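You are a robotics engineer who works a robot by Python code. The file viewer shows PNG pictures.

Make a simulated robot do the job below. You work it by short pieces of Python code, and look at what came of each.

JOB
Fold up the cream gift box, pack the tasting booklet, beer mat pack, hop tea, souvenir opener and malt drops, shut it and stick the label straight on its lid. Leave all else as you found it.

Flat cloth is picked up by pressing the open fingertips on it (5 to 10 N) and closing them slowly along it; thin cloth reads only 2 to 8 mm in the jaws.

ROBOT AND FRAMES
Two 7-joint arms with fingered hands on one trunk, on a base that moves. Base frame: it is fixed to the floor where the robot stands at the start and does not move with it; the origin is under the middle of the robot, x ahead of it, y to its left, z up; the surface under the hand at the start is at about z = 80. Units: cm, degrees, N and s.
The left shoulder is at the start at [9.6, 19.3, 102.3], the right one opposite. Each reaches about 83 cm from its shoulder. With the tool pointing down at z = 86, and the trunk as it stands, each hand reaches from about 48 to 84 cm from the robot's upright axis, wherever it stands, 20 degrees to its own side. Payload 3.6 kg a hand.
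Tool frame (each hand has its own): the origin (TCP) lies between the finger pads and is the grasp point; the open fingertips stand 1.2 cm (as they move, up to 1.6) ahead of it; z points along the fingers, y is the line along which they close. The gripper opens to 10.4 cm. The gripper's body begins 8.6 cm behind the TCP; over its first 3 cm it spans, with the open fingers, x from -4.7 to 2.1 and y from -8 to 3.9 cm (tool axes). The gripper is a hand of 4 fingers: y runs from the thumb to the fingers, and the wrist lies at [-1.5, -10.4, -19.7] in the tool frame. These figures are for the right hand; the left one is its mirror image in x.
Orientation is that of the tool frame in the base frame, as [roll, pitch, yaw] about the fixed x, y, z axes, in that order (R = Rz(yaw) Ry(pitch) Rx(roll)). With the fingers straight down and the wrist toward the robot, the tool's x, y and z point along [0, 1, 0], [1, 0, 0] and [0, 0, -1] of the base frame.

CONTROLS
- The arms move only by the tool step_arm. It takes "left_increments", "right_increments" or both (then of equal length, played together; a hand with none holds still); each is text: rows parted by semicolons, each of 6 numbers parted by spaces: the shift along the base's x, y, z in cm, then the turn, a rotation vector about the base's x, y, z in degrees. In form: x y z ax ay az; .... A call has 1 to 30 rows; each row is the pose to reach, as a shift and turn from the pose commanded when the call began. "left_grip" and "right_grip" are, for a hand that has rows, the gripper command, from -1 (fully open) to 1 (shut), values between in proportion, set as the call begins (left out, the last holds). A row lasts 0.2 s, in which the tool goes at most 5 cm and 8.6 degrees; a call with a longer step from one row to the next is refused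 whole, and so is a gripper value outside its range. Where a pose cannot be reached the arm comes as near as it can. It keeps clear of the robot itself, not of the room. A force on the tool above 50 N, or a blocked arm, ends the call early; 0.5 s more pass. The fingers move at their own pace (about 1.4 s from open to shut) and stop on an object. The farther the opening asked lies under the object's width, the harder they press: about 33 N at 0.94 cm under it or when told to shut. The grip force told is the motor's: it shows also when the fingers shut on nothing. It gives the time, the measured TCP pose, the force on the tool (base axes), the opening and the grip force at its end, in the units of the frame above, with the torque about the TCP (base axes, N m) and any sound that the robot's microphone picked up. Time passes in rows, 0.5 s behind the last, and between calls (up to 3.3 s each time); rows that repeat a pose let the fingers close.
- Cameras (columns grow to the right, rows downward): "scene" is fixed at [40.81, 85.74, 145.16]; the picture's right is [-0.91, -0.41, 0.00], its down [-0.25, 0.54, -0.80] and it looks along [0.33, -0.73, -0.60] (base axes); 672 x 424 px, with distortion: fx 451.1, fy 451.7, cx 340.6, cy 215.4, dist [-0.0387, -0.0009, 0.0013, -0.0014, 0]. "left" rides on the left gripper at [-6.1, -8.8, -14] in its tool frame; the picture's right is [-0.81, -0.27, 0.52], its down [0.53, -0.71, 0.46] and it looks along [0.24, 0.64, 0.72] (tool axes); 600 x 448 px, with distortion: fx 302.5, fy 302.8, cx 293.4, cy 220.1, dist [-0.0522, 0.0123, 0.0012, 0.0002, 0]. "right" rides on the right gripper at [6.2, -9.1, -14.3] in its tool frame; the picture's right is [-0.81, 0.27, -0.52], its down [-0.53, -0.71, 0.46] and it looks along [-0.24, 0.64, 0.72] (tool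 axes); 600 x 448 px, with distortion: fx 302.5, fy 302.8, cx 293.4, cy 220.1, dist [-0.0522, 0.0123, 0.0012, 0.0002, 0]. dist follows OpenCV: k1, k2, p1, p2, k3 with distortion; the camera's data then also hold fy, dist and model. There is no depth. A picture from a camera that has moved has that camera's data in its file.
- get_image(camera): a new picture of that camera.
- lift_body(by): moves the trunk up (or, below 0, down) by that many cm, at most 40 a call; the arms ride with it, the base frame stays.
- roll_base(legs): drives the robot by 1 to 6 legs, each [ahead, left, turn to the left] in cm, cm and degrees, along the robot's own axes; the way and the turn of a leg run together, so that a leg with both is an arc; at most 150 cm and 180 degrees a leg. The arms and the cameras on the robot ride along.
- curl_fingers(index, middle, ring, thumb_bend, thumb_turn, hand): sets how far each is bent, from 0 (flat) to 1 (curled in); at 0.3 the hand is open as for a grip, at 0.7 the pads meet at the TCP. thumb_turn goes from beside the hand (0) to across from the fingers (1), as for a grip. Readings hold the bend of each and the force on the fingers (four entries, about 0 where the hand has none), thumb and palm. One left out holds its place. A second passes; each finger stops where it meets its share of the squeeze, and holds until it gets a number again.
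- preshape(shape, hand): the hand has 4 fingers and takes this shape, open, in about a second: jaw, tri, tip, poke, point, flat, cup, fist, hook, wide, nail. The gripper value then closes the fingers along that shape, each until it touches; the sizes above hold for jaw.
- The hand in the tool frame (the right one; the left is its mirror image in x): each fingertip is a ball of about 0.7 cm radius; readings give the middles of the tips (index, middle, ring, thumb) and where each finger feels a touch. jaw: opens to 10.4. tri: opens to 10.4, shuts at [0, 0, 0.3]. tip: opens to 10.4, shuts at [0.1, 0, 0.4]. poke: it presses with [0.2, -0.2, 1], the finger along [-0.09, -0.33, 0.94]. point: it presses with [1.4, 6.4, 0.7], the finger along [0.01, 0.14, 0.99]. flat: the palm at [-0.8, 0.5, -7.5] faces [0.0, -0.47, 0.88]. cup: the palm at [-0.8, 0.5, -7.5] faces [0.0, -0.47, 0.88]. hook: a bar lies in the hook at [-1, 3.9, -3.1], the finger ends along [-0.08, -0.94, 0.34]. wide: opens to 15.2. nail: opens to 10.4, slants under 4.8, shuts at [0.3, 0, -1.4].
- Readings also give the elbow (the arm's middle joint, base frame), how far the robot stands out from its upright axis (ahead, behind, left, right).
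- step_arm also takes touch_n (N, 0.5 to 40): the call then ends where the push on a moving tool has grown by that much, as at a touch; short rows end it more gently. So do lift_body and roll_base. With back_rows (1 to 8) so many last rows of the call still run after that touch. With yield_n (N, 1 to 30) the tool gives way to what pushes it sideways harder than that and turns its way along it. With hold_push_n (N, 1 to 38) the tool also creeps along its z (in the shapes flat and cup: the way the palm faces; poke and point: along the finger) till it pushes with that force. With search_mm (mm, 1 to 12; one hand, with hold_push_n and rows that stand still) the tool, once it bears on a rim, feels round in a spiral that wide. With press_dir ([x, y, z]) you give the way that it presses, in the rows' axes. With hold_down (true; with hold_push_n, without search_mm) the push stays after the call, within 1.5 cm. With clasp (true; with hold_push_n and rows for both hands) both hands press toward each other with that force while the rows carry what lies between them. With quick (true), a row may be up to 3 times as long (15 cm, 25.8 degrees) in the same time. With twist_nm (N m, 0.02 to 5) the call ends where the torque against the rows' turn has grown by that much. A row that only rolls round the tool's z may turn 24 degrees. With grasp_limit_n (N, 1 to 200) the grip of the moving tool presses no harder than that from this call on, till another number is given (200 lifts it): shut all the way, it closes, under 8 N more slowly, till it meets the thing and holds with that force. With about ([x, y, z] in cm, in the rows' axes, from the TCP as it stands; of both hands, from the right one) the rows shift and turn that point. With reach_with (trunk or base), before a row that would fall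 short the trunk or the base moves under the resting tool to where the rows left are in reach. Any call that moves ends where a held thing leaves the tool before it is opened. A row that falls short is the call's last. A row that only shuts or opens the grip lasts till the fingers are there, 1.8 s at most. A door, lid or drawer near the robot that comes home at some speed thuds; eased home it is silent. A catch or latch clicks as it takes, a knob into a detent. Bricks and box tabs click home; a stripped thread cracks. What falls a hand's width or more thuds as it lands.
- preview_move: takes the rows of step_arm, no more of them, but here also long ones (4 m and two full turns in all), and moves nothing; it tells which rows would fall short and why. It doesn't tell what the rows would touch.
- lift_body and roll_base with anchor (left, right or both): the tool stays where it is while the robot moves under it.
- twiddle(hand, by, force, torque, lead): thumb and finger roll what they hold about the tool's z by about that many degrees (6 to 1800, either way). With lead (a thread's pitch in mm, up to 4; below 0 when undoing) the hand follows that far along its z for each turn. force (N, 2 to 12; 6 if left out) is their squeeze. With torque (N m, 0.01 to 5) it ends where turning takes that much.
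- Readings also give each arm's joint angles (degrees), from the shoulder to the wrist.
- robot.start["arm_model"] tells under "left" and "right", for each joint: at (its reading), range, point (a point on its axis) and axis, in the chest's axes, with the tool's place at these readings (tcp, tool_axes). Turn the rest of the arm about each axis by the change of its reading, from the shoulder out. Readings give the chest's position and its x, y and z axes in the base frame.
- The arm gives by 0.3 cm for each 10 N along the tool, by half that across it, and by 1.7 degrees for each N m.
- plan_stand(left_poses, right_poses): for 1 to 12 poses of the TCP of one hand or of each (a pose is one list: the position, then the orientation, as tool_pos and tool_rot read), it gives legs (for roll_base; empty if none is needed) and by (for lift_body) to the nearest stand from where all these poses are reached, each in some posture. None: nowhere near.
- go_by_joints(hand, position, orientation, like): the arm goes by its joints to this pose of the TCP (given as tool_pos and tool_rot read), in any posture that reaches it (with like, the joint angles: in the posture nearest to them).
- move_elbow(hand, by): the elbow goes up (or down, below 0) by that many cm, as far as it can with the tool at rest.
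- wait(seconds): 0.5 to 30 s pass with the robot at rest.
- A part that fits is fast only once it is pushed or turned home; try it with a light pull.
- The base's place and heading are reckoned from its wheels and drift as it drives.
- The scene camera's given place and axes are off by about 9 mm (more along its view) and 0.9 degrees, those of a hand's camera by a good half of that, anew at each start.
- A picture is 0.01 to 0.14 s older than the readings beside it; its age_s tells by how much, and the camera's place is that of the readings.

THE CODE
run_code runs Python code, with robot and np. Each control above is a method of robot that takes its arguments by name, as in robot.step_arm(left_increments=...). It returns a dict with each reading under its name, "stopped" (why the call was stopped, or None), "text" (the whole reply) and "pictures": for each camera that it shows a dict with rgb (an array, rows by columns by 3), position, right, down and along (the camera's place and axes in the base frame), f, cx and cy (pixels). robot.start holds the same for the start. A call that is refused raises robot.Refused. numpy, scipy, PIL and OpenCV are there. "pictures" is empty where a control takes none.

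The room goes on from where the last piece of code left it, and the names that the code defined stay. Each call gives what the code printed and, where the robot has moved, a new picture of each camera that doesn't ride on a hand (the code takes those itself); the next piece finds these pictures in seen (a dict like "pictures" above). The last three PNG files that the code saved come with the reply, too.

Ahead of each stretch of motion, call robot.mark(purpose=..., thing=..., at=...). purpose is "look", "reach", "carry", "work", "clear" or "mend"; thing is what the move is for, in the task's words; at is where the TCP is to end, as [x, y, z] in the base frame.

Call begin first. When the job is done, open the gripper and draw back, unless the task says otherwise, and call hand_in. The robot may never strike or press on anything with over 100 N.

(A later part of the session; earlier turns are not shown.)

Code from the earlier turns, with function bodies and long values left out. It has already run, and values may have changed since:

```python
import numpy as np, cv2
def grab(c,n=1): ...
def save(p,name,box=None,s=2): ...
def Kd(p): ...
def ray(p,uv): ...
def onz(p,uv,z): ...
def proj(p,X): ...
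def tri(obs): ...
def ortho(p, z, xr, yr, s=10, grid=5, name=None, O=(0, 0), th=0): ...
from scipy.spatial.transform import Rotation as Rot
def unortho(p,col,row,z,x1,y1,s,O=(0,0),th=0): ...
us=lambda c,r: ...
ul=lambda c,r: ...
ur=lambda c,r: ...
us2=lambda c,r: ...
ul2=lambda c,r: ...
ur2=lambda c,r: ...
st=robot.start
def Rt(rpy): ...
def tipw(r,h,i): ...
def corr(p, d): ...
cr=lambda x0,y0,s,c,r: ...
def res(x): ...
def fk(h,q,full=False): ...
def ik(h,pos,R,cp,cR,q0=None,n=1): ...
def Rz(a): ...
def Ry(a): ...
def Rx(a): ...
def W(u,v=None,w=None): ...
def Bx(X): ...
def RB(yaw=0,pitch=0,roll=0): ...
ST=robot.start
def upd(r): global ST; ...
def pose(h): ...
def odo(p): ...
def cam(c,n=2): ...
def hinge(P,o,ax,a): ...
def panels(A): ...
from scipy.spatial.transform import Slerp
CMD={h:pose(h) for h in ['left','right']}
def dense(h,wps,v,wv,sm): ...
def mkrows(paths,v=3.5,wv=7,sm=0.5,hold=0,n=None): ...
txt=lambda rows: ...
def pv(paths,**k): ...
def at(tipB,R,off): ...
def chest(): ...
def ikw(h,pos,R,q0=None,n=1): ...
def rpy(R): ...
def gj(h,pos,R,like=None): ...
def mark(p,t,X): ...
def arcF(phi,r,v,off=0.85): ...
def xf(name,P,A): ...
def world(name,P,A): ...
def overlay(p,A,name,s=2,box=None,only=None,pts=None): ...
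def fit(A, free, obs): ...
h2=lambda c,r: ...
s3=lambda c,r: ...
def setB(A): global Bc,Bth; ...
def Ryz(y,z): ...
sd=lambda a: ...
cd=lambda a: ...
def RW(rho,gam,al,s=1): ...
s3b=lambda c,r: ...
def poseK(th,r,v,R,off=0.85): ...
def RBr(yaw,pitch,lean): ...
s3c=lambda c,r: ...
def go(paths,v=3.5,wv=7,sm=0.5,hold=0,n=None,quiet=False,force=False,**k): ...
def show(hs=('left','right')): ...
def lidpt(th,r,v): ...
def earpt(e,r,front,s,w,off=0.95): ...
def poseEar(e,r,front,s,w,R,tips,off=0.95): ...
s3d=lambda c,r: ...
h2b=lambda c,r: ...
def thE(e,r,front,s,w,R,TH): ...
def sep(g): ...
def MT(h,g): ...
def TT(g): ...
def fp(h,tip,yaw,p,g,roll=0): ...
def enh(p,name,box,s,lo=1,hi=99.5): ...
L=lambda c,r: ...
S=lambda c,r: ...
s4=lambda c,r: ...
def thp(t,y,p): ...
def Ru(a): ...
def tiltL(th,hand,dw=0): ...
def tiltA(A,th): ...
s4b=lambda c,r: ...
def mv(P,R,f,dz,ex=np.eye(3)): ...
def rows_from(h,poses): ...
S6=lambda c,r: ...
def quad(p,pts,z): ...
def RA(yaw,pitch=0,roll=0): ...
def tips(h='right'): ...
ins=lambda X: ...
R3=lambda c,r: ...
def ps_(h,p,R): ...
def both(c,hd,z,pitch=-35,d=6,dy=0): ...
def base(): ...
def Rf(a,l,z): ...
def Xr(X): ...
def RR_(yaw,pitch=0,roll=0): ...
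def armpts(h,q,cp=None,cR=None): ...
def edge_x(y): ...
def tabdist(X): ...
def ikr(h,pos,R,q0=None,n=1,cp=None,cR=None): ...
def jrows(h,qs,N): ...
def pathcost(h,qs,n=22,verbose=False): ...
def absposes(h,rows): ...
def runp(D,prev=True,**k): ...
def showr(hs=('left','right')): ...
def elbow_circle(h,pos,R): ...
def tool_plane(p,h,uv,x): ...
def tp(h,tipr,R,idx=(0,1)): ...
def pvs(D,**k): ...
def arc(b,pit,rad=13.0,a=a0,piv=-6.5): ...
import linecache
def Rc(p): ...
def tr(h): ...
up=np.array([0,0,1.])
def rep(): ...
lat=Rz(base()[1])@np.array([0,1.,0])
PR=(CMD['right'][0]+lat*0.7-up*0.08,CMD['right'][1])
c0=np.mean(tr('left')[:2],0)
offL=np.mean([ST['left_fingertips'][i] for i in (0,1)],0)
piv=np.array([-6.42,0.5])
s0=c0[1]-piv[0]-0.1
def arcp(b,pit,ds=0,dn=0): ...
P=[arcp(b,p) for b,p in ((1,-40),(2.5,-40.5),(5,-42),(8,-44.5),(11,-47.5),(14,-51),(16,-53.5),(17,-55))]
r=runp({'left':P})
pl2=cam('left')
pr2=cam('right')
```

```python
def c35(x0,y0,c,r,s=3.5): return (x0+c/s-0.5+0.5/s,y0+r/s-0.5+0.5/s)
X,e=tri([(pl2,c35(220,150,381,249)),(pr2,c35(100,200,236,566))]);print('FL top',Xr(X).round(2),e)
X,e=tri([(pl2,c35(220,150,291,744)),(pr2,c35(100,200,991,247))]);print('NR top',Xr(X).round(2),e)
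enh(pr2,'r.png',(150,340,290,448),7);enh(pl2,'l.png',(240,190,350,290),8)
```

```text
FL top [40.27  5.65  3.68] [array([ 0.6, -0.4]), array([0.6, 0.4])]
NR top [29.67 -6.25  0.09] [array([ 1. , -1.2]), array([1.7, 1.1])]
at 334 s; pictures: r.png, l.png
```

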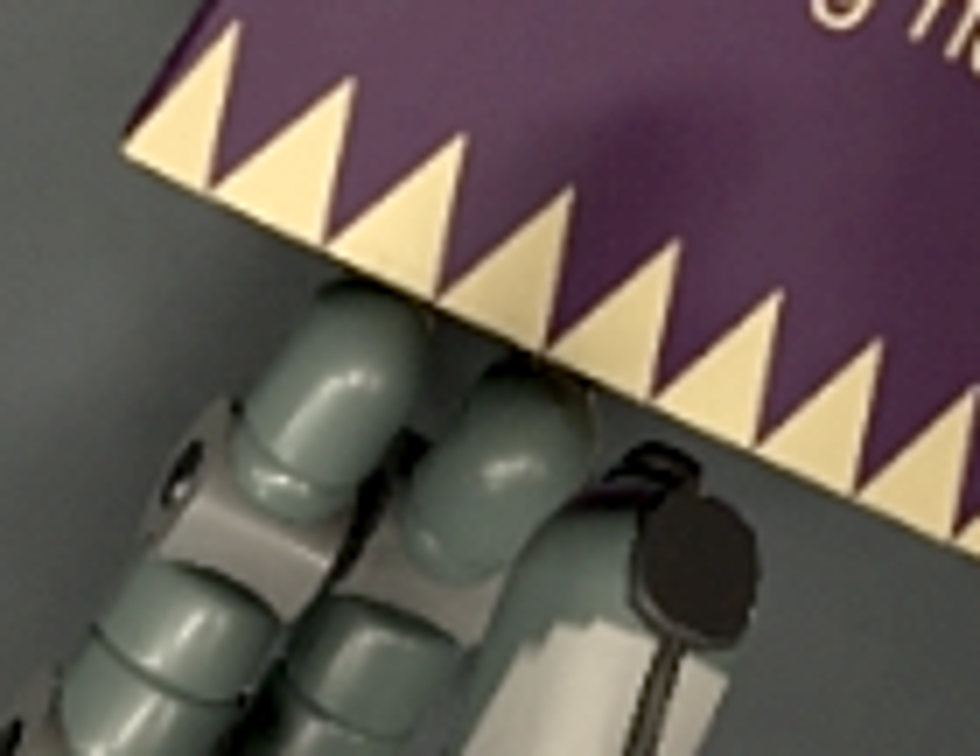

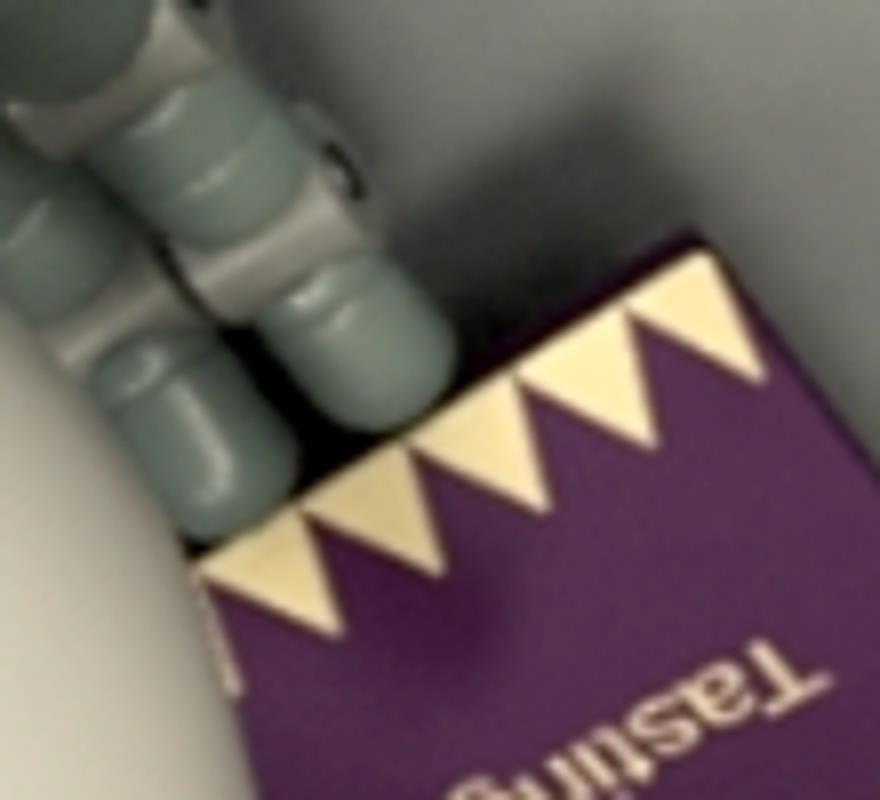

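```python
r=upd(robot.curl_fingers(index=0.385,hand='left'));rep();tips('left')
nail_t=np.array(ST['left_touch'][1]);print(nail_t)
p0,R0_=CMD['left'];nw=p0+R0_@nail_t;nr=Xr(nw);print(nr)
pv_=np.array([-6.42,0.35]);rad=np.hypot(*(nr[1:]-pv_));b0=np.degrees(np.arctan2(nr[2]-pv_[1],nr[1]-pv_[0]));print(rad,b0)
def arcn(b,pit,yaw,ds=0):
    br=np.radians(b);n_=-np.sin(br)*lat+np.cos(br)*up
    R=Rot.from_rotvec(n_*np.radians(yaw)).as_matrix()@RR_(90,pit)
    c=Rf(nr[0],pv_[0]+(rad+ds)*np.cos(br),pv_[1]+(rad+ds)*np.sin(br));return (c-R@nail_t,R)
N=9;ss=(1-np.cos(np.linspace(0,np.pi,N+1)))[1:]/2
P=[arcn(b0+(21-b0)*s_,-55-19*s_,-28*s_,0.05*s_) for s_ in ss]
print(robot.preview_move(left_increments=txt(rows_from('left',P)))['text'][:400]);ikr('left',*P[-1])
print([Xr(P[-1][0]+P[-1][1]@np.array(t)).round(2) for t in ST['left_fingertips']],Xr(P[-1][0]+P[-1][1]@nail_t))
```

```text
t 335.2 
left r [36.7  4.9  7.1] elb [26. 30. 50.] tab 60.0 F [-0.8  5.4  2.1] ff [0.0, 6.1, 0.1, 0.0, 0.0, 0.1] q [67, 26, -88, 64, 48, -28, 140]
right r [37.  -3.9  4.7] elb [ 19. -23.  46.] tab 35.0 F [ 2.4 -5.2  3.2] ff [6.3, 1.1, 0.0, 0.0, 0.1, 0.0] q [50, 12, -46, 56, 24, -44, 121]
[[37.4, 7.35, 2.82], [35.66, 6.45, 4.11], [33.97, 6.83, 4.31], [36.69, 2.62, 9.79]] [[37.08, -6.72, 0.87], [35.92, -6.87, 0.8], [34.23, -7.1, 1.12], [47.78, -7.48, 13.55]]
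left touch [None, [35.39, 5.67, 3.78], None, None] bend [0.38, 0.5, 0.5, 0.49, 1.0]
right touch [[37.09, -6.29, 0.55], [36.25, -6.54, 0.71], None, None] bend [0.37, 0.38, 0.38, 0.17, 0.02]
[24.33, 34.22, 7.07] [-125.3, 0.2, -137.1] w 6.84 gf 3.3 bend [0.38, 0.5, 0.5, 0.49, 1.0] 
  [[-0.65, 4.91, 0.42], [1.08, 3.33, 0.41], [2.77, 3.38, -0.02], [0.03, -3.51, 0.25]] 
  touch [None, [1.35, 3.15, 1.23], None, None] 
  z [2.82, 4.11, 4.31, 9.79]
[1.35 3.15 1.23]
[35.36        5.36079944  3.8255466 ]
12.282778981469237 16.43700221456918
left hand would fall short: row 8, 9 (row 8: the arm is stretched; short by 0.2 cm and 4.0 degrees; no clear posture reaches the last pose from here; it does with the tool turned by [28.0, 8.0, -5.0] degrees about the base axes; with reach_with the robot looks for a place from which the rows are in reach)
left fingertips at the last pose, as now bent (base frame): [[24.4, 35.1, 2.9], [23.2, 34.3, 
left q [ 74.   5. -72.  12. 103. -56.  48.] err 1.11 mg 10 sh [16. 19. 77.] elb [31. 19. 50.] wr [44. 19. 24.]
[array([37.43,  5.41,  2.94]), array([35.97,  5.73,  4.74]), array([34.68,  6.85,  5.08]), array([37.26,  3.45, 11.15])] [35.36        5.09364106  4.76967272]
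at 335 s; pictures: scene
```

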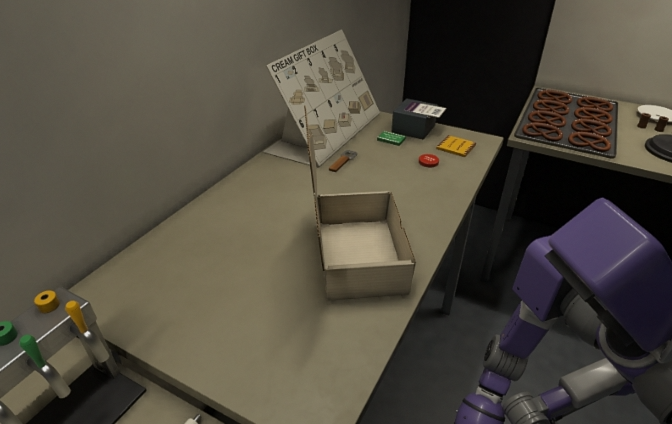

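```python
P=[arcn(b0+(30-b0)*s_,-55-11*s_,-28*s_,0.05*s_) for s_ in ss]
print(robot.preview_move(left_increments=txt(rows_from('left',P)))['text'][:200]);ikr('left',*P[-1])
print([Xr(P[-1][0]+P[-1][1]@np.array(t)).round(2) for t in ST['left_fingertips']],Xr(P[-1][0]+P[-1][1]@nail_t))
r=runp({'left':P});rep()
pl2=cam('left');pr2=cam('right');enh(pr2,'r.png',(100,200,400,448),3.5);enh(pl2,'l.png',(220,150,470,448),3.5)
```

```text
every row is in reach
left fingertips at the last pose, as now bent (base frame): [[24.8, 34.7, 4.7], [23.7, 33.7, 6.6], [22.2, 33.6, 7.0], [26.9, 32.3, 12.5]]
left q [ 70.  11. -62.  34.  77. -60.  73.] err 0.0 mg 32 sh [16. 19. 77.] elb [29. 23. 49.] wr [46. 16. 26.]
[array([37.42,  4.84,  4.73]), array([35.97,  4.89,  6.58]), array([34.68,  5.95,  7.08]), array([37.31,  1.74, 12.59])] [35.36        4.2604999   6.51638949]
t 337.5 
left r [37.4  3.7  9.5] elb [31. 23. 50.] tab 52.0 F [-1.   6.7  4.4] ff [0.0, 7.6, 0.0, 0.0, 0.0, 0.1] q [76, 13, -85, 33, 99, -53, 73]
right r [37.  -4.   4.6] elb [ 19. -24.  47.] tab 35.0 F [ 1.5 -5.5  4. ] ff [7.0, 0.0, 0.0, 0.0, 0.0, 0.1] q [49, 12, -46, 57, 24, -44, 121]
[[37.48, 5.13, 4.73], [36.06, 5.08, 7.16], [34.74, 6.21, 7.09], [37.4, 1.98, 12.57]] [[37.15, -6.83, 0.79], [35.94, -7.04, 0.73], [34.25, -7.27, 1.05], [47.8, -7.65, 13.48]]
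left touch [None, [35.91, 4.17, 6.93], None, None] bend [0.38, 0.55, 0.5, 0.48, 1.0]
right touch [[37.05, -6.63, 0.52], None, None, None] bend [0.37, 0.38, 0.38, 0.17, 0.02]
at 337 s; pictures: scene, r.png, l.png
```

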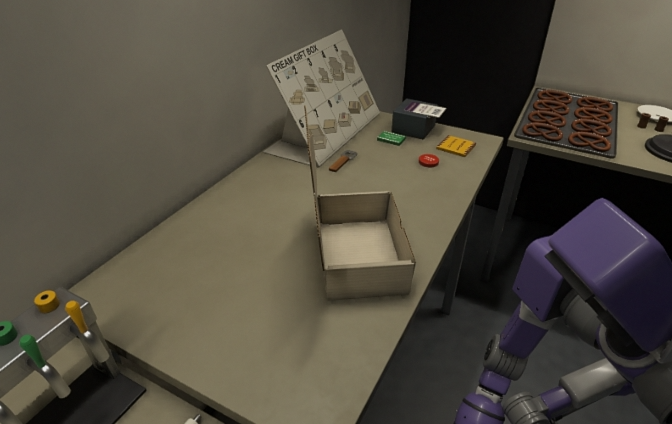

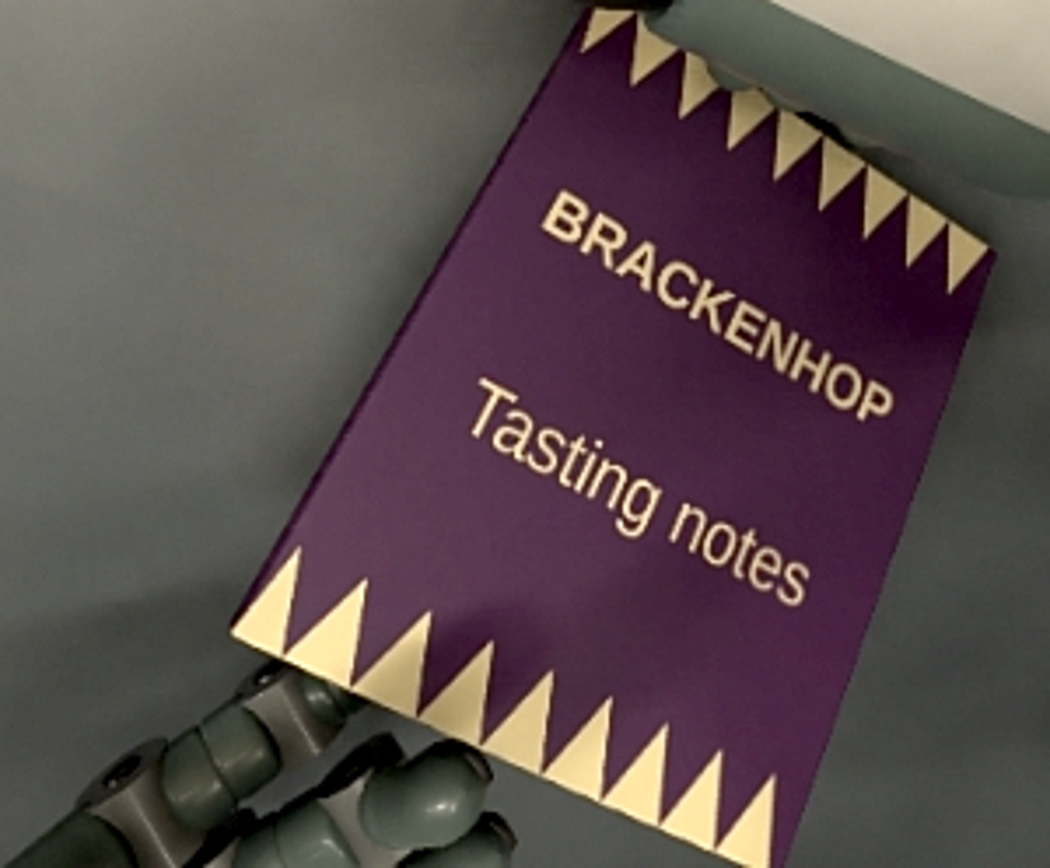

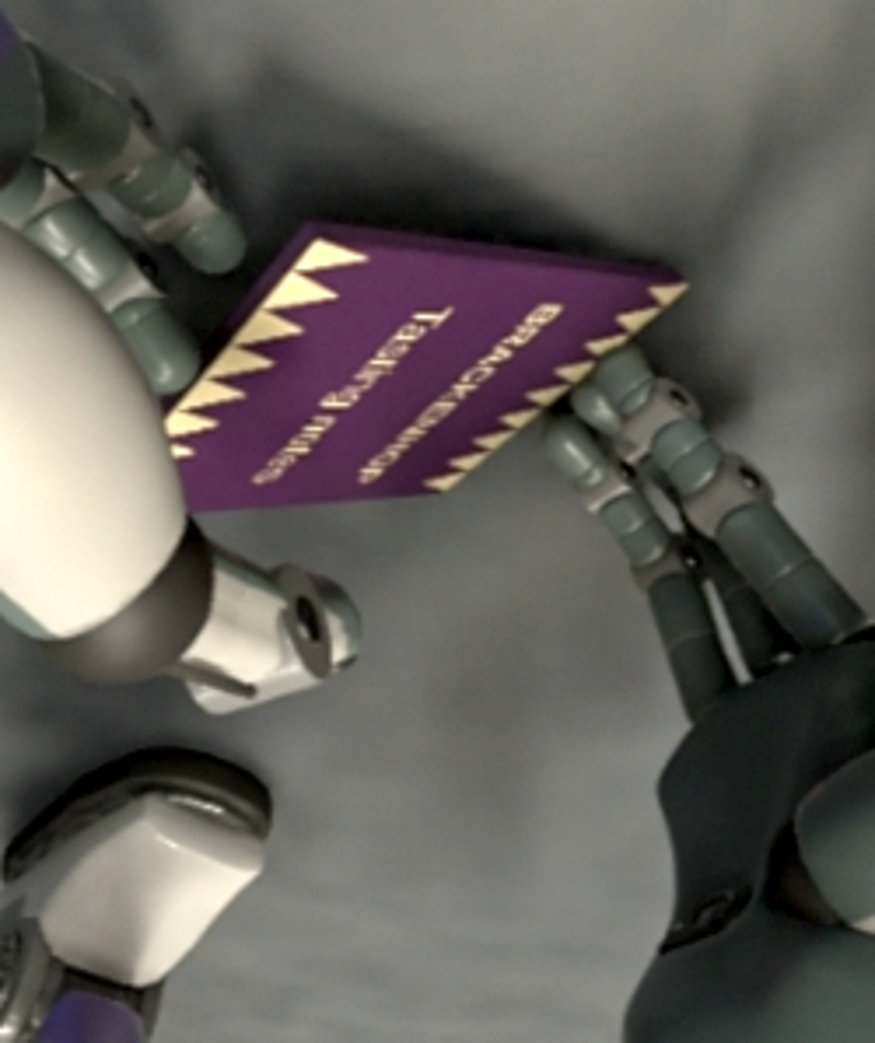

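```python
r=upd(robot.curl_fingers(index=0.57,hand='left'));rep()
pl2=cam('left');pr2=cam('right');enh(pr2,'r.png',(100,200,400,448),3.5);enh(pl2,'l.png',(220,150,470,448),3.5)
```

```text
t 338.8 
left r [37.2  3.4  9.4] elb [31. 24. 50.] tab 52.0 F [ 0.2 -0.3  0.1] ff [0.2, 0.0, 0.1, 0.0, 0.1, 0.0] q [76, 12, -85, 33, 99, -53, 73]
right r [36.8 -3.5  4.6] elb [ 19. -23.  46.] tab 36.0 F [-1.4 -1.4  0.3] ff [0.0, 0.0, 0.0, 0.0, 0.1, 0.0] q [50, 11, -46, 56, 25, -43, 120]
[[37.44, 3.78, 6.91], [35.91, 4.69, 6.77], [34.59, 5.9, 6.96], [37.24, 1.78, 12.34]] [[36.73, -6.1, 0.91], [35.7, -6.49, 0.61], [34.02, -6.72, 0.93], [47.63, -7.3, 13.3]]
at 339 s; pictures: scene, r.png, l.png
```

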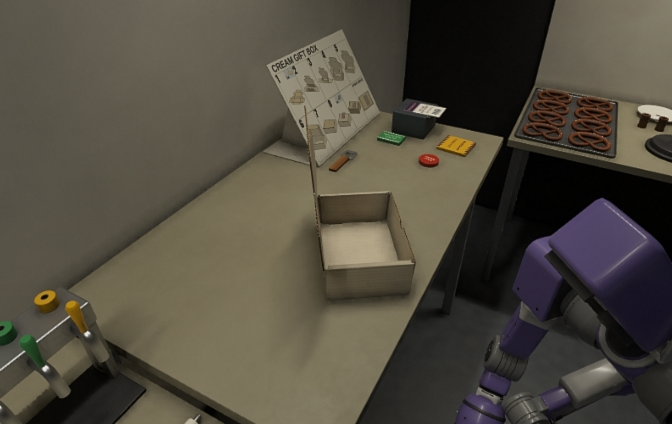

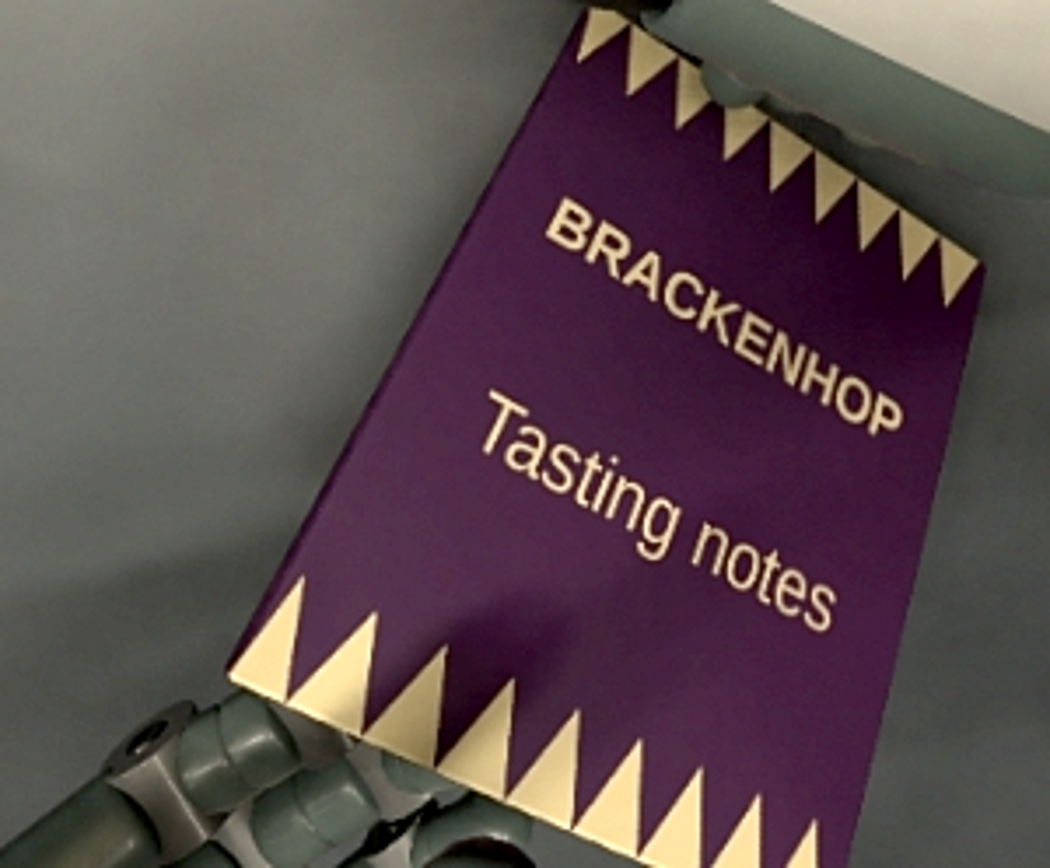

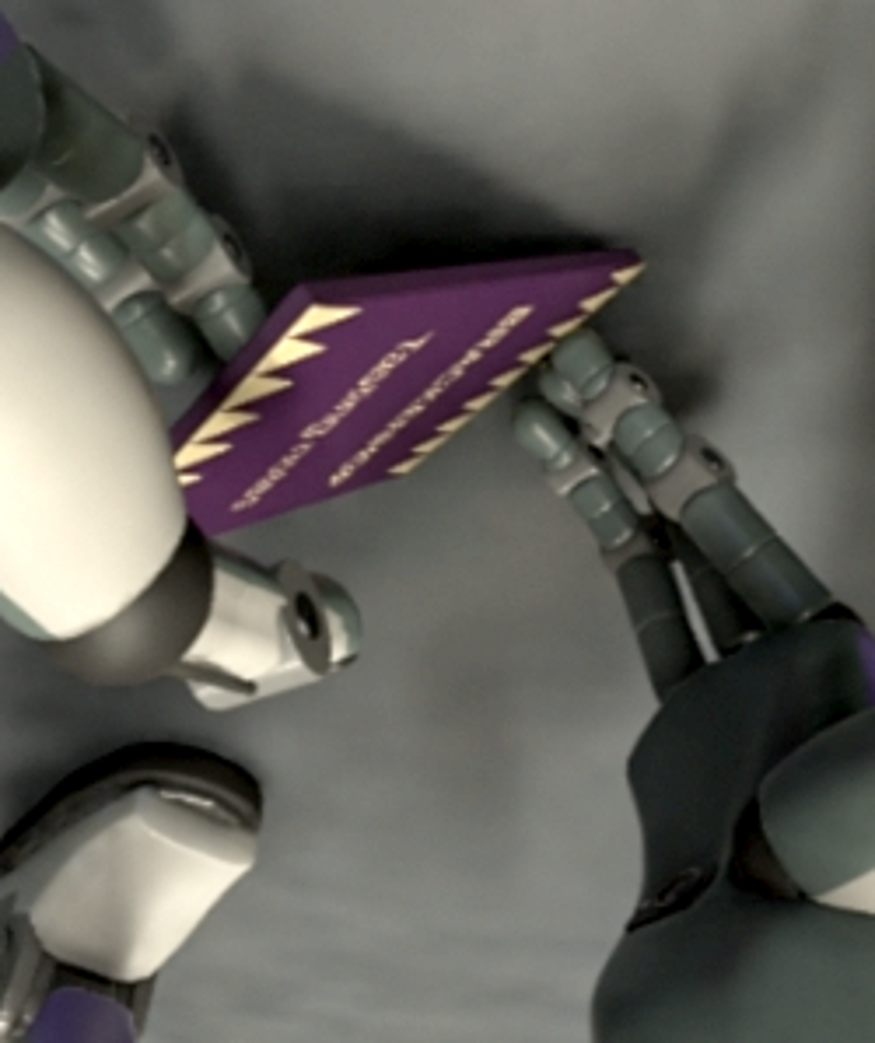

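```python
FL,e=tri([(pl2,c35(220,150,312,305)),(pr2,c35(100,200,227,676))]);print('FL top',Xr(FL).round(2),e)
NR,e=tri([(pl2,c35(220,150,401,477)),(pr2,c35(100,200,977,263))]);print('NR top',Xr(NR).round(2),e)
FR,e=tri([(pl2,c35(220,150,644,266)),(pr2,c35(100,200,590,2))]);print('FR top',Xr(FR).round(2),e)
d=Xr(FL)-Xr(FR);print(np.linalg.norm(d),np.degrees(np.arctan2(d[2],d[1])))
offI=np.array(ST['left_fingertips'][0]);print(offI,ST['left_fingertips'])
ci=np.array(tr('left')[0]);be=np.radians(38);ax=np.array([0,np.cos(be),np.sin(be)]);nn=np.array([0,-np.sin(be),np.cos(be)])
print('index inside edge by',(Xr(FL)+[0,0,.45]-ci)@ax)
R1=RR_(90,-50);tgt=ci-ax*1.3+np.array([-1.2,0,0])
P1=(Rf(*tgt)-R1@offI,R1);ikr('left',*P1);print(Xr(P1[0]),[Xr(P1[0]+R1@np.array(t)).round(2) for t in ST['left_fingertips']])
```

```text
FL top [40.02  3.85  8.52] [array([ 1.6, -1.4]), array([1.2, 2.6])]
NR top [29.63 -5.19  0.46] [array([ 2. , -1.9]), array([2.2, 3.4])]
FR top [39.88 -5.36  0.59] [array([ 2. , -1.1]), array([1.5, 2.5])]
12.151920657865475 40.71603805765926
[-0.61  2.39  0.41] [[-0.61, 2.39, 0.41], [1.08, 2.98, 0.42], [2.77, 3.38, -0.02], [0.04, -3.36, 0.25]]
index inside edge by 1.3166752139426954
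left q [ 43.  12. -41.  70.  20. -51. 121.] err 0.01 mg 35 sh [16. 19. 77.] elb [16. 24. 46.] wr [34. 10. 29.]
[35.63        1.53340185  8.20402922] [array([36.24,  2.76,  6.11]), array([34.55,  3.13,  5.65]), array([32.86,  3.72,  5.63]), array([35.59, -0.82, 10.62])]
at 339 s; pictures: none, as the robot has not moved
```

```python
be=np.radians(46);ax=np.array([0,np.cos(be),np.sin(be)]);R1=RR_(90,-44)
T1=Rf(*(np.array([36.2,-5.15,0.35])+ax*10.4));print(Xr(T1),[Xr(T1+R1@np.array(t)).round(2) for t in ST['left_fingertips']])
CMD['left']=pose('left');pI0=CMD['left'][0]+CMD['left'][1]@offI;pI1=T1+R1@offI
sl=Slerp([0,1],Rot.from_matrix([CMD['left'][1],R1]));N=8;ss=(1-np.cos(np.linspace(0,np.pi,N+1)))[1:]/2
P=[((pI0+(pI1-pI0)*s_)-sl(s_).as_matrix()@offI,sl(s_).as_matrix()) for s_ in ss]
robot.mark(purpose='mend',thing='tasting booklet',at=np.round(T1,1).tolist())
r=runp({'left':P});rep()
pl2=cam('left');pr2=cam('right');enh(pr2,'r.png',(100,200,400,448),3.5);enh(pl2,'l.png',(220,150,470,448),3.5)
```

```text
[36.2         2.07444705  7.83113392] [array([36.81,  3.51,  5.88]), array([35.12,  3.93,  5.46]), array([33.43,  4.52,  5.5 ]), array([36.16, -0.52,  9.99])]
t 341.1 
left r [36.3  2.1  7.9] elb [28. 28. 50.] tab 57.0 F [ 0.3  0.6 -0.3] ff [0.3, 0.0, 0.0, 0.0, 0.0, 0.0] q [72, 21, -95, 69, 32, -44, 163]
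right r [36.8 -2.3  4.8] elb [ 19. -23.  46.] tab 36.0 F [ 0.8  0.4 -0.2] ff [0.0, 0.0, 0.1, 0.0, 0.0, 0.0] q [50, 10, -46, 55, 23, -44, 121]
[[36.89, 3.58, 5.74], [35.22, 3.94, 5.51], [33.54, 4.53, 5.55], [36.27, -0.52, 10.02]] [[36.69, -4.87, 1.11], [35.67, -5.25, 0.81], [33.99, -5.49, 1.13], [47.6, -6.04, 13.5]]
at 341 s; pictures: scene, r.png, l.png
```

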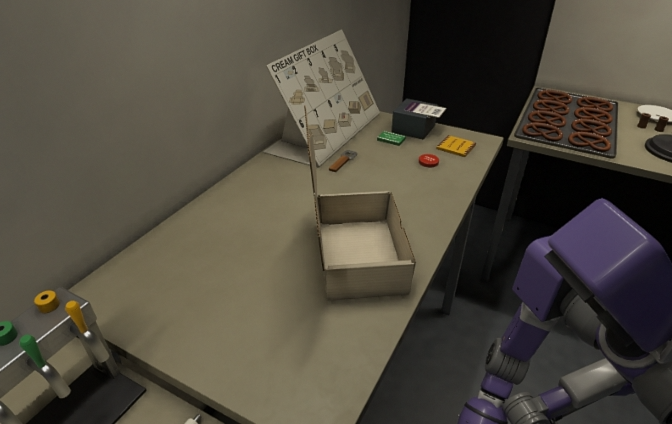

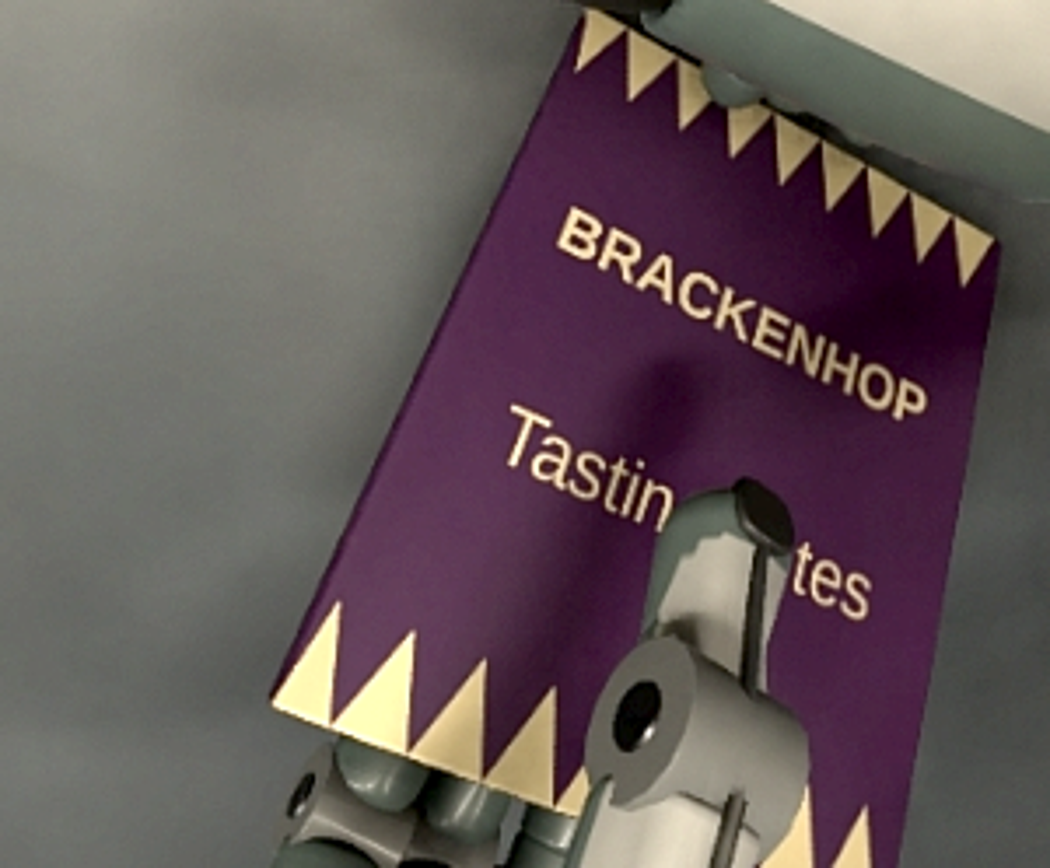

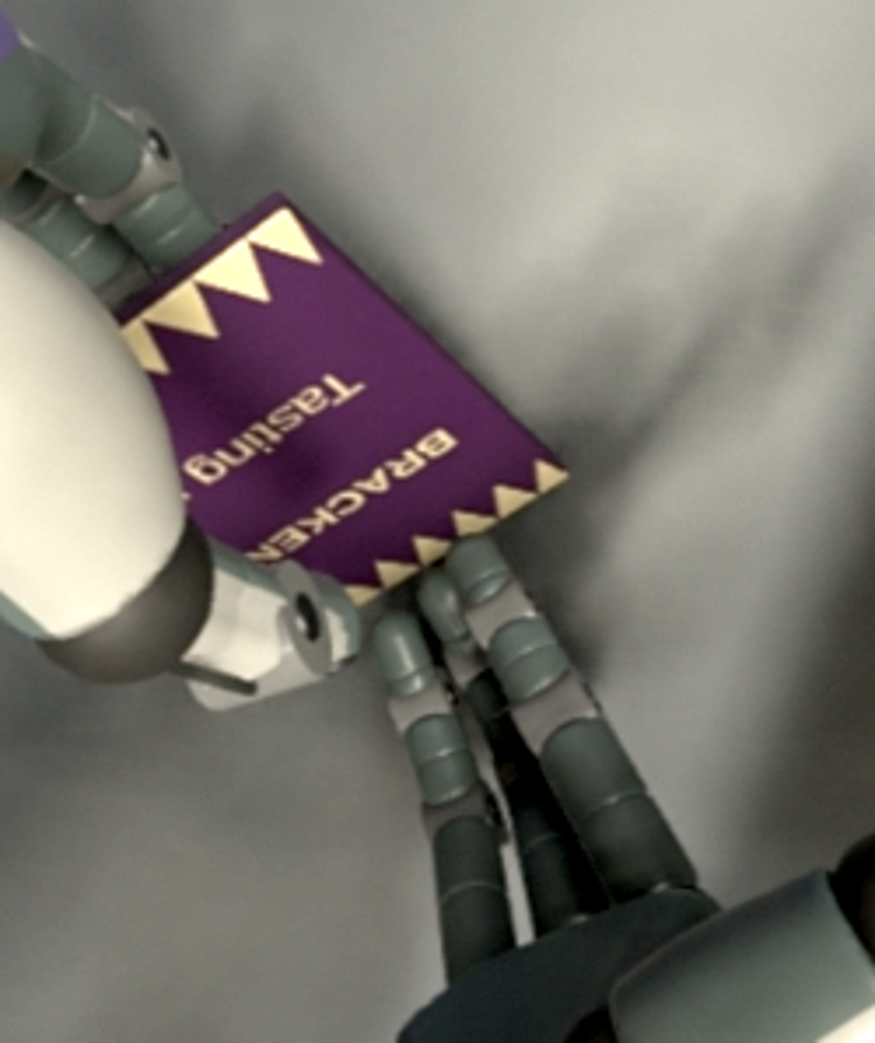

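```python
r=upd(robot.step_arm(left_increments='0 0 0 0 0 0',left_grip=1,grasp_limit_n=18));rep();tips('left')
pl2=cam('left');pr2=cam('right');enh(pr2,'r.png',(100,200,400,448),3.5);enh(pl2,'l.png',(220,150,470,448),3.5)
```

```text
t 343.4 
left r [36.3  2.1  7.8] elb [28. 28. 50.] tab 57.0 F [0.4 0.1 0.5] ff [12.1, 2.8, 2.2, 0.1, 16.4, 0.1] q [72, 21, -95, 69, 32, -44, 163]
right r [36.7 -2.1  4.5] elb [ 19. -22.  46.] tab 36.0 F [-0.5 -1.   0.9] ff [0.0, 0.0, 0.0, 0.0, 0.0, 0.0] q [50, 10, -46, 55, 23, -44, 121]
[[37.12, 2.09, 7.27], [35.34, 2.27, 7.45], [33.49, 2.28, 7.68], [36.37, 1.12, 8.49]] [[36.66, -4.65, 0.88], [35.64, -5.04, 0.58], [33.95, -5.28, 0.9], [47.56, -5.81, 13.27]]
left touch [[37.06, 1.74, 7.53], [35.36, 1.79, 7.74], [33.54, 1.79, 8.06], [36.38, 1.46, 8.18]] bend [0.7, 0.71, 0.71, 0.67, 1.0]
[25.87, 31.93, 7.84] [-136.4, -0.2, -137.0] w 0.02 gf 17.9 bend [0.7, 0.71, 0.71, 0.67, 1.0] 
  [[-0.83, 0.36, 0.44], [0.95, 0.37, 0.19], [2.8, 0.22, 0.02], [-0.07, -1.18, 0.23]] 
  touch [[-0.77, -0.07, 0.49], [0.93, -0.17, 0.31], [2.75, -0.39, 0.08], [-0.09, -0.72, 0.21]] 
  z [7.27, 7.45, 7.68, 8.49]
at 343 s; pictures: scene, r.png, l.png
```

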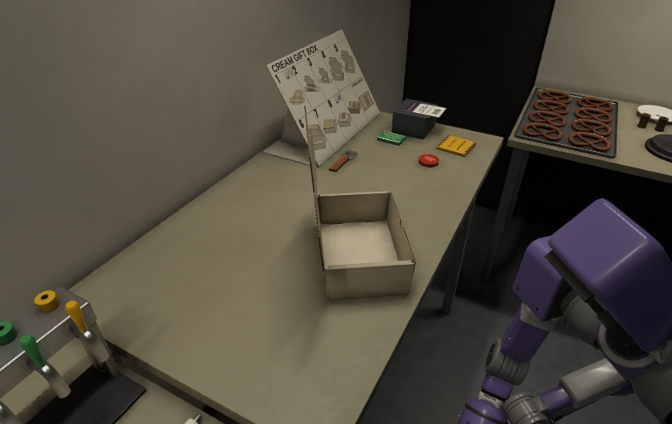

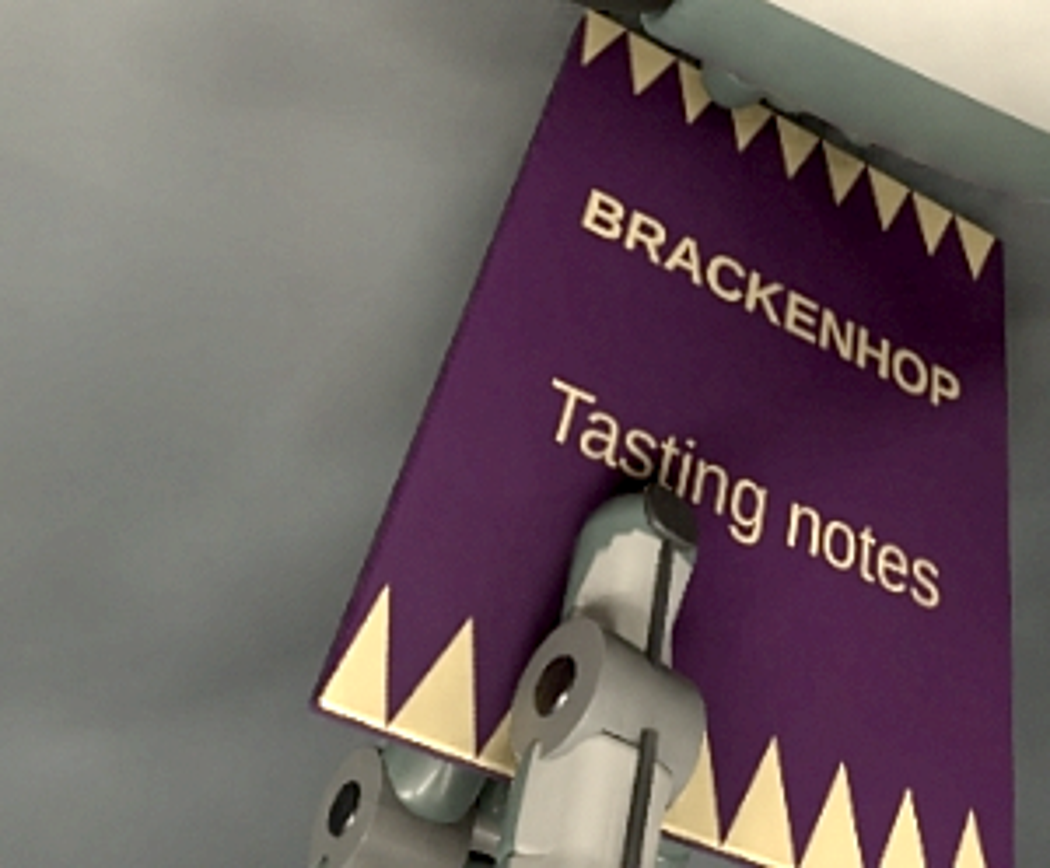

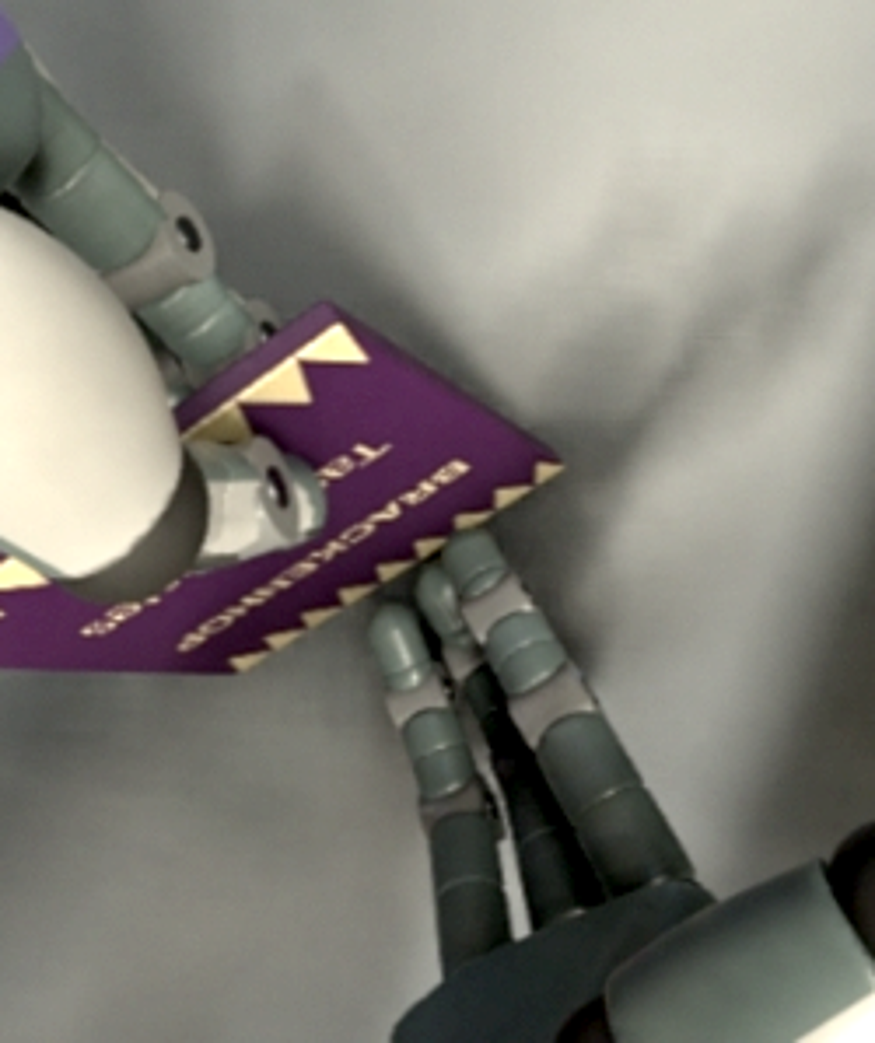

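```python
for k in ['time_s','chest position','chest axes','trunk travel left (down, up)','robot x, y, heading','left_joint angles','right_joint angles','left_tool_pos','right_tool_pos']: print(k,st[k])
import re
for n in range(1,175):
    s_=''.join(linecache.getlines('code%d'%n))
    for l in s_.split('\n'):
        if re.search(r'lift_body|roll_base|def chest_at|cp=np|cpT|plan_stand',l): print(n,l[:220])
```

```text
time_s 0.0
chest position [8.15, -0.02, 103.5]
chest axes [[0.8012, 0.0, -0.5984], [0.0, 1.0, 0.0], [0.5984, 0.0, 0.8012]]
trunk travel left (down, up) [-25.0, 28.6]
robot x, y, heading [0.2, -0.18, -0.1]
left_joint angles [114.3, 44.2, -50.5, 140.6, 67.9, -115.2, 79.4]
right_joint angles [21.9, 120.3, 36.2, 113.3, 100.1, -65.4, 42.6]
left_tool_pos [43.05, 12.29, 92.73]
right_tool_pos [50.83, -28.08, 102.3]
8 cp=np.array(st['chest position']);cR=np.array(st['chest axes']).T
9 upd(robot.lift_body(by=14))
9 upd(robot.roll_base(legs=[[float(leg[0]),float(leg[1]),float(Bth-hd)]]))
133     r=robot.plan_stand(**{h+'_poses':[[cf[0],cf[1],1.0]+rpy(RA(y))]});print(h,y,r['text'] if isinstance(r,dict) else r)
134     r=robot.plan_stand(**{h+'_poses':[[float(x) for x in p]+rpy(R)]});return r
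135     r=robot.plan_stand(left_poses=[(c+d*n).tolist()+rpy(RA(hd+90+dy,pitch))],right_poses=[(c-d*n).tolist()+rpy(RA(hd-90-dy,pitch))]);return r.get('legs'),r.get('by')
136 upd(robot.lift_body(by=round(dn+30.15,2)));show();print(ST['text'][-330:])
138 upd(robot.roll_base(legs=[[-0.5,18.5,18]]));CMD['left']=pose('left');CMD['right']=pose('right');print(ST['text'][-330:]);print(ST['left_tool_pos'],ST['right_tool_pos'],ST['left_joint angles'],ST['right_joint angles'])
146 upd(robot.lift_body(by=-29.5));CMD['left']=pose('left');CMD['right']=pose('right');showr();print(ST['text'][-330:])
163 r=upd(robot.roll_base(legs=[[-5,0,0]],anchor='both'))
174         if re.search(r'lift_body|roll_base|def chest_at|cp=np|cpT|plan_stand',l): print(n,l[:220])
at 343 s; pictures: none, as the robot has not moved
```

```python
def chest_at(x,y,hd,lift=39):
    a=np.interp(lift,[0,25,29.3,39,53],[15.07,7.95,7.27,5.6,3.2]);z=78.8+lift*0.987;t=np.interp(lift,[0,25,29.3,39,53],[47.6,36.8,34.5,29.2,21])
    return np.array([x,y,0])+Rz(hd)@np.array([a,0,z]),Rz(hd)@Ry(t)
def ikc(h,pos,R,C,q0=None,n=6,lab=''):
    q,e,mg=ik(h,pos,R,C[0],C[1],q0,n);p=armpts(h,q,*C)
    print(lab,h,'q',q.round(0),'err',round(e,2),'mg',round(mg),'elb',p[3].round(0),'wr',p[5].round(0));return q
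C=chest_at(15.2,-5.8,25.8)
qL=np.array(ST['left_joint angles']);qR=np.array(ST['right_joint angles'])
for yaw in (90,-90):
    s=np.sign(yaw)
    for (v,w,p) in ((-2,22,-35),(-2.5,7.5,-38),(2.5,3,-30)):
        ikc('left',W(0.7,s*v,w),RB(yaw,p),C,lab=f'{yaw} {w}')
print(robot.start['left_joint angles'])
```

```text
90 22 left q [133.   8. -98.  68. -76.  91. -31.] err 0.0 mg 24 elb [ 40.  29. 123.] wr [ 66.  16. 124.]
90 7.5 left q [115.  10. -97.  69. -90.  80. -30.] err 0.0 mg 33 elb [ 40.  30. 114.] wr [ 66.  17. 109.]
90 3 left q [ 113.   11. -101.   69.  -95.   82.  -31.] err 0.0 mg 33 elb [ 40.  31. 112.] wr [ 65.  19. 105.]
-90 22 left q [128.   1. -91.  52.  99. -93. -38.] err 0.01 mg 22 elb [ 42.  26. 121.] wr [ 69.  16. 124.]
-90 7.5 left q [112.  -0. -91.  51.  84. -85. -38.] err 0.0 mg 23 elb [ 43.  26. 112.] wr [ 70.  16. 109.]
-90 3 left q [105.  -6. -85.  42.  80. -79. -42.] err 0.01 mg 17 elb [ 43.  22. 109.] wr [ 70.  14. 105.]
[114.3, 44.2, -50.5, 140.6, 67.9, -115.2, 79.4]
at 343 s; pictures: none, as the robot has not moved
```

```python
CMD['left']=pose('left');CMD['right']=pose('right')
robot.mark(purpose='mend',thing='tasting booklet',at=np.round(Rf(37,11,17),1).tolist())
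go({'right':[(Rf(36.7,-5.5,5.6),RR_(-90,-48)),(Rf(36,-14,16),RR_(-85,-42))],'left':[(Rf(36.3,3.2,8.6),RR_(90,-44),0.7),(Rf(37,11,17),RR_(88,-42))]},v=3,quiet=True,right_grip=-0.3)
rep();tips('left');tips('right')
pl2=cam('left');pr2=cam('right');enh(pr2,'r.png',(0,0,600,448),1.6);enh(pl2,'l.png',(0,0,600,448),1.6)
```

```text
t 345.5 
left r [36.9 10.9 17.1] elb [24. 38. 54.] tab 65.0 F [-0.1  0.1 -0.2] ff [11.8, 2.4, 2.9, 0.0, 16.9, 0.1] q [65, 43, -78, 99, 31, -59, 153]
right r [ 36.  -14.3  16.1] elb [ 15. -36.  51.] tab 28.0 F [-0.2  0.1 -0.9] ff [0.0, 0.1, 0.0, 0.1, 0.0, 0.1] q [40, 36, -42, 97, 27, -65, 124]
[[37.59, 10.79, 16.47], [35.92, 10.98, 16.61], [34.18, 11.11, 16.98], [36.94, 9.88, 17.73]] [[36.93, -18.16, 12.15], [35.24, -18.29, 12.05], [33.61, -18.79, 12.27], [35.67, -9.86, 19.78]]
left touch [[37.64, 10.58, 16.81], [35.88, 10.61, 16.95], [34.2, 10.7, 17.23], [36.93, 10.2, 17.41]] bend [0.69, 0.71, 0.71, 0.67, 1.0]
[20.33, 38.77, 17.11] [-137.9, 0.4, -138.9] w 0.03 gf 18.0 bend [0.69, 0.71, 0.71, 0.67, 1.0] 
  [[-0.68, 0.36, 0.55], [0.99, 0.36, 0.34], [2.73, 0.15, 0.01], [-0.07, -1.18, 0.23]] 
  touch [[-0.74, -0.02, 0.43], [1.02, -0.15, 0.34], [2.7, -0.32, 0.1], [-0.05, -0.73, 0.25]] 
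  z [16.47, 16.61, 16.98, 17.73]
[36.84, 19.75, 16.13] [-138.0, 0.2, 47.8] w 9.91 gf 0.1 bend [0.32, 0.32, 0.32, 0.32, 0.97] 
  [[0.6, 5.61, 0.3], [-1.09, 5.67, 0.39], [-2.76, 5.79, -0.01], [0.02, -5.72, 0.24]] 
  touch None 
  z [12.15, 12.05, 12.27, 19.78]
at 345 s; pictures: scene, r.png, l.png
```

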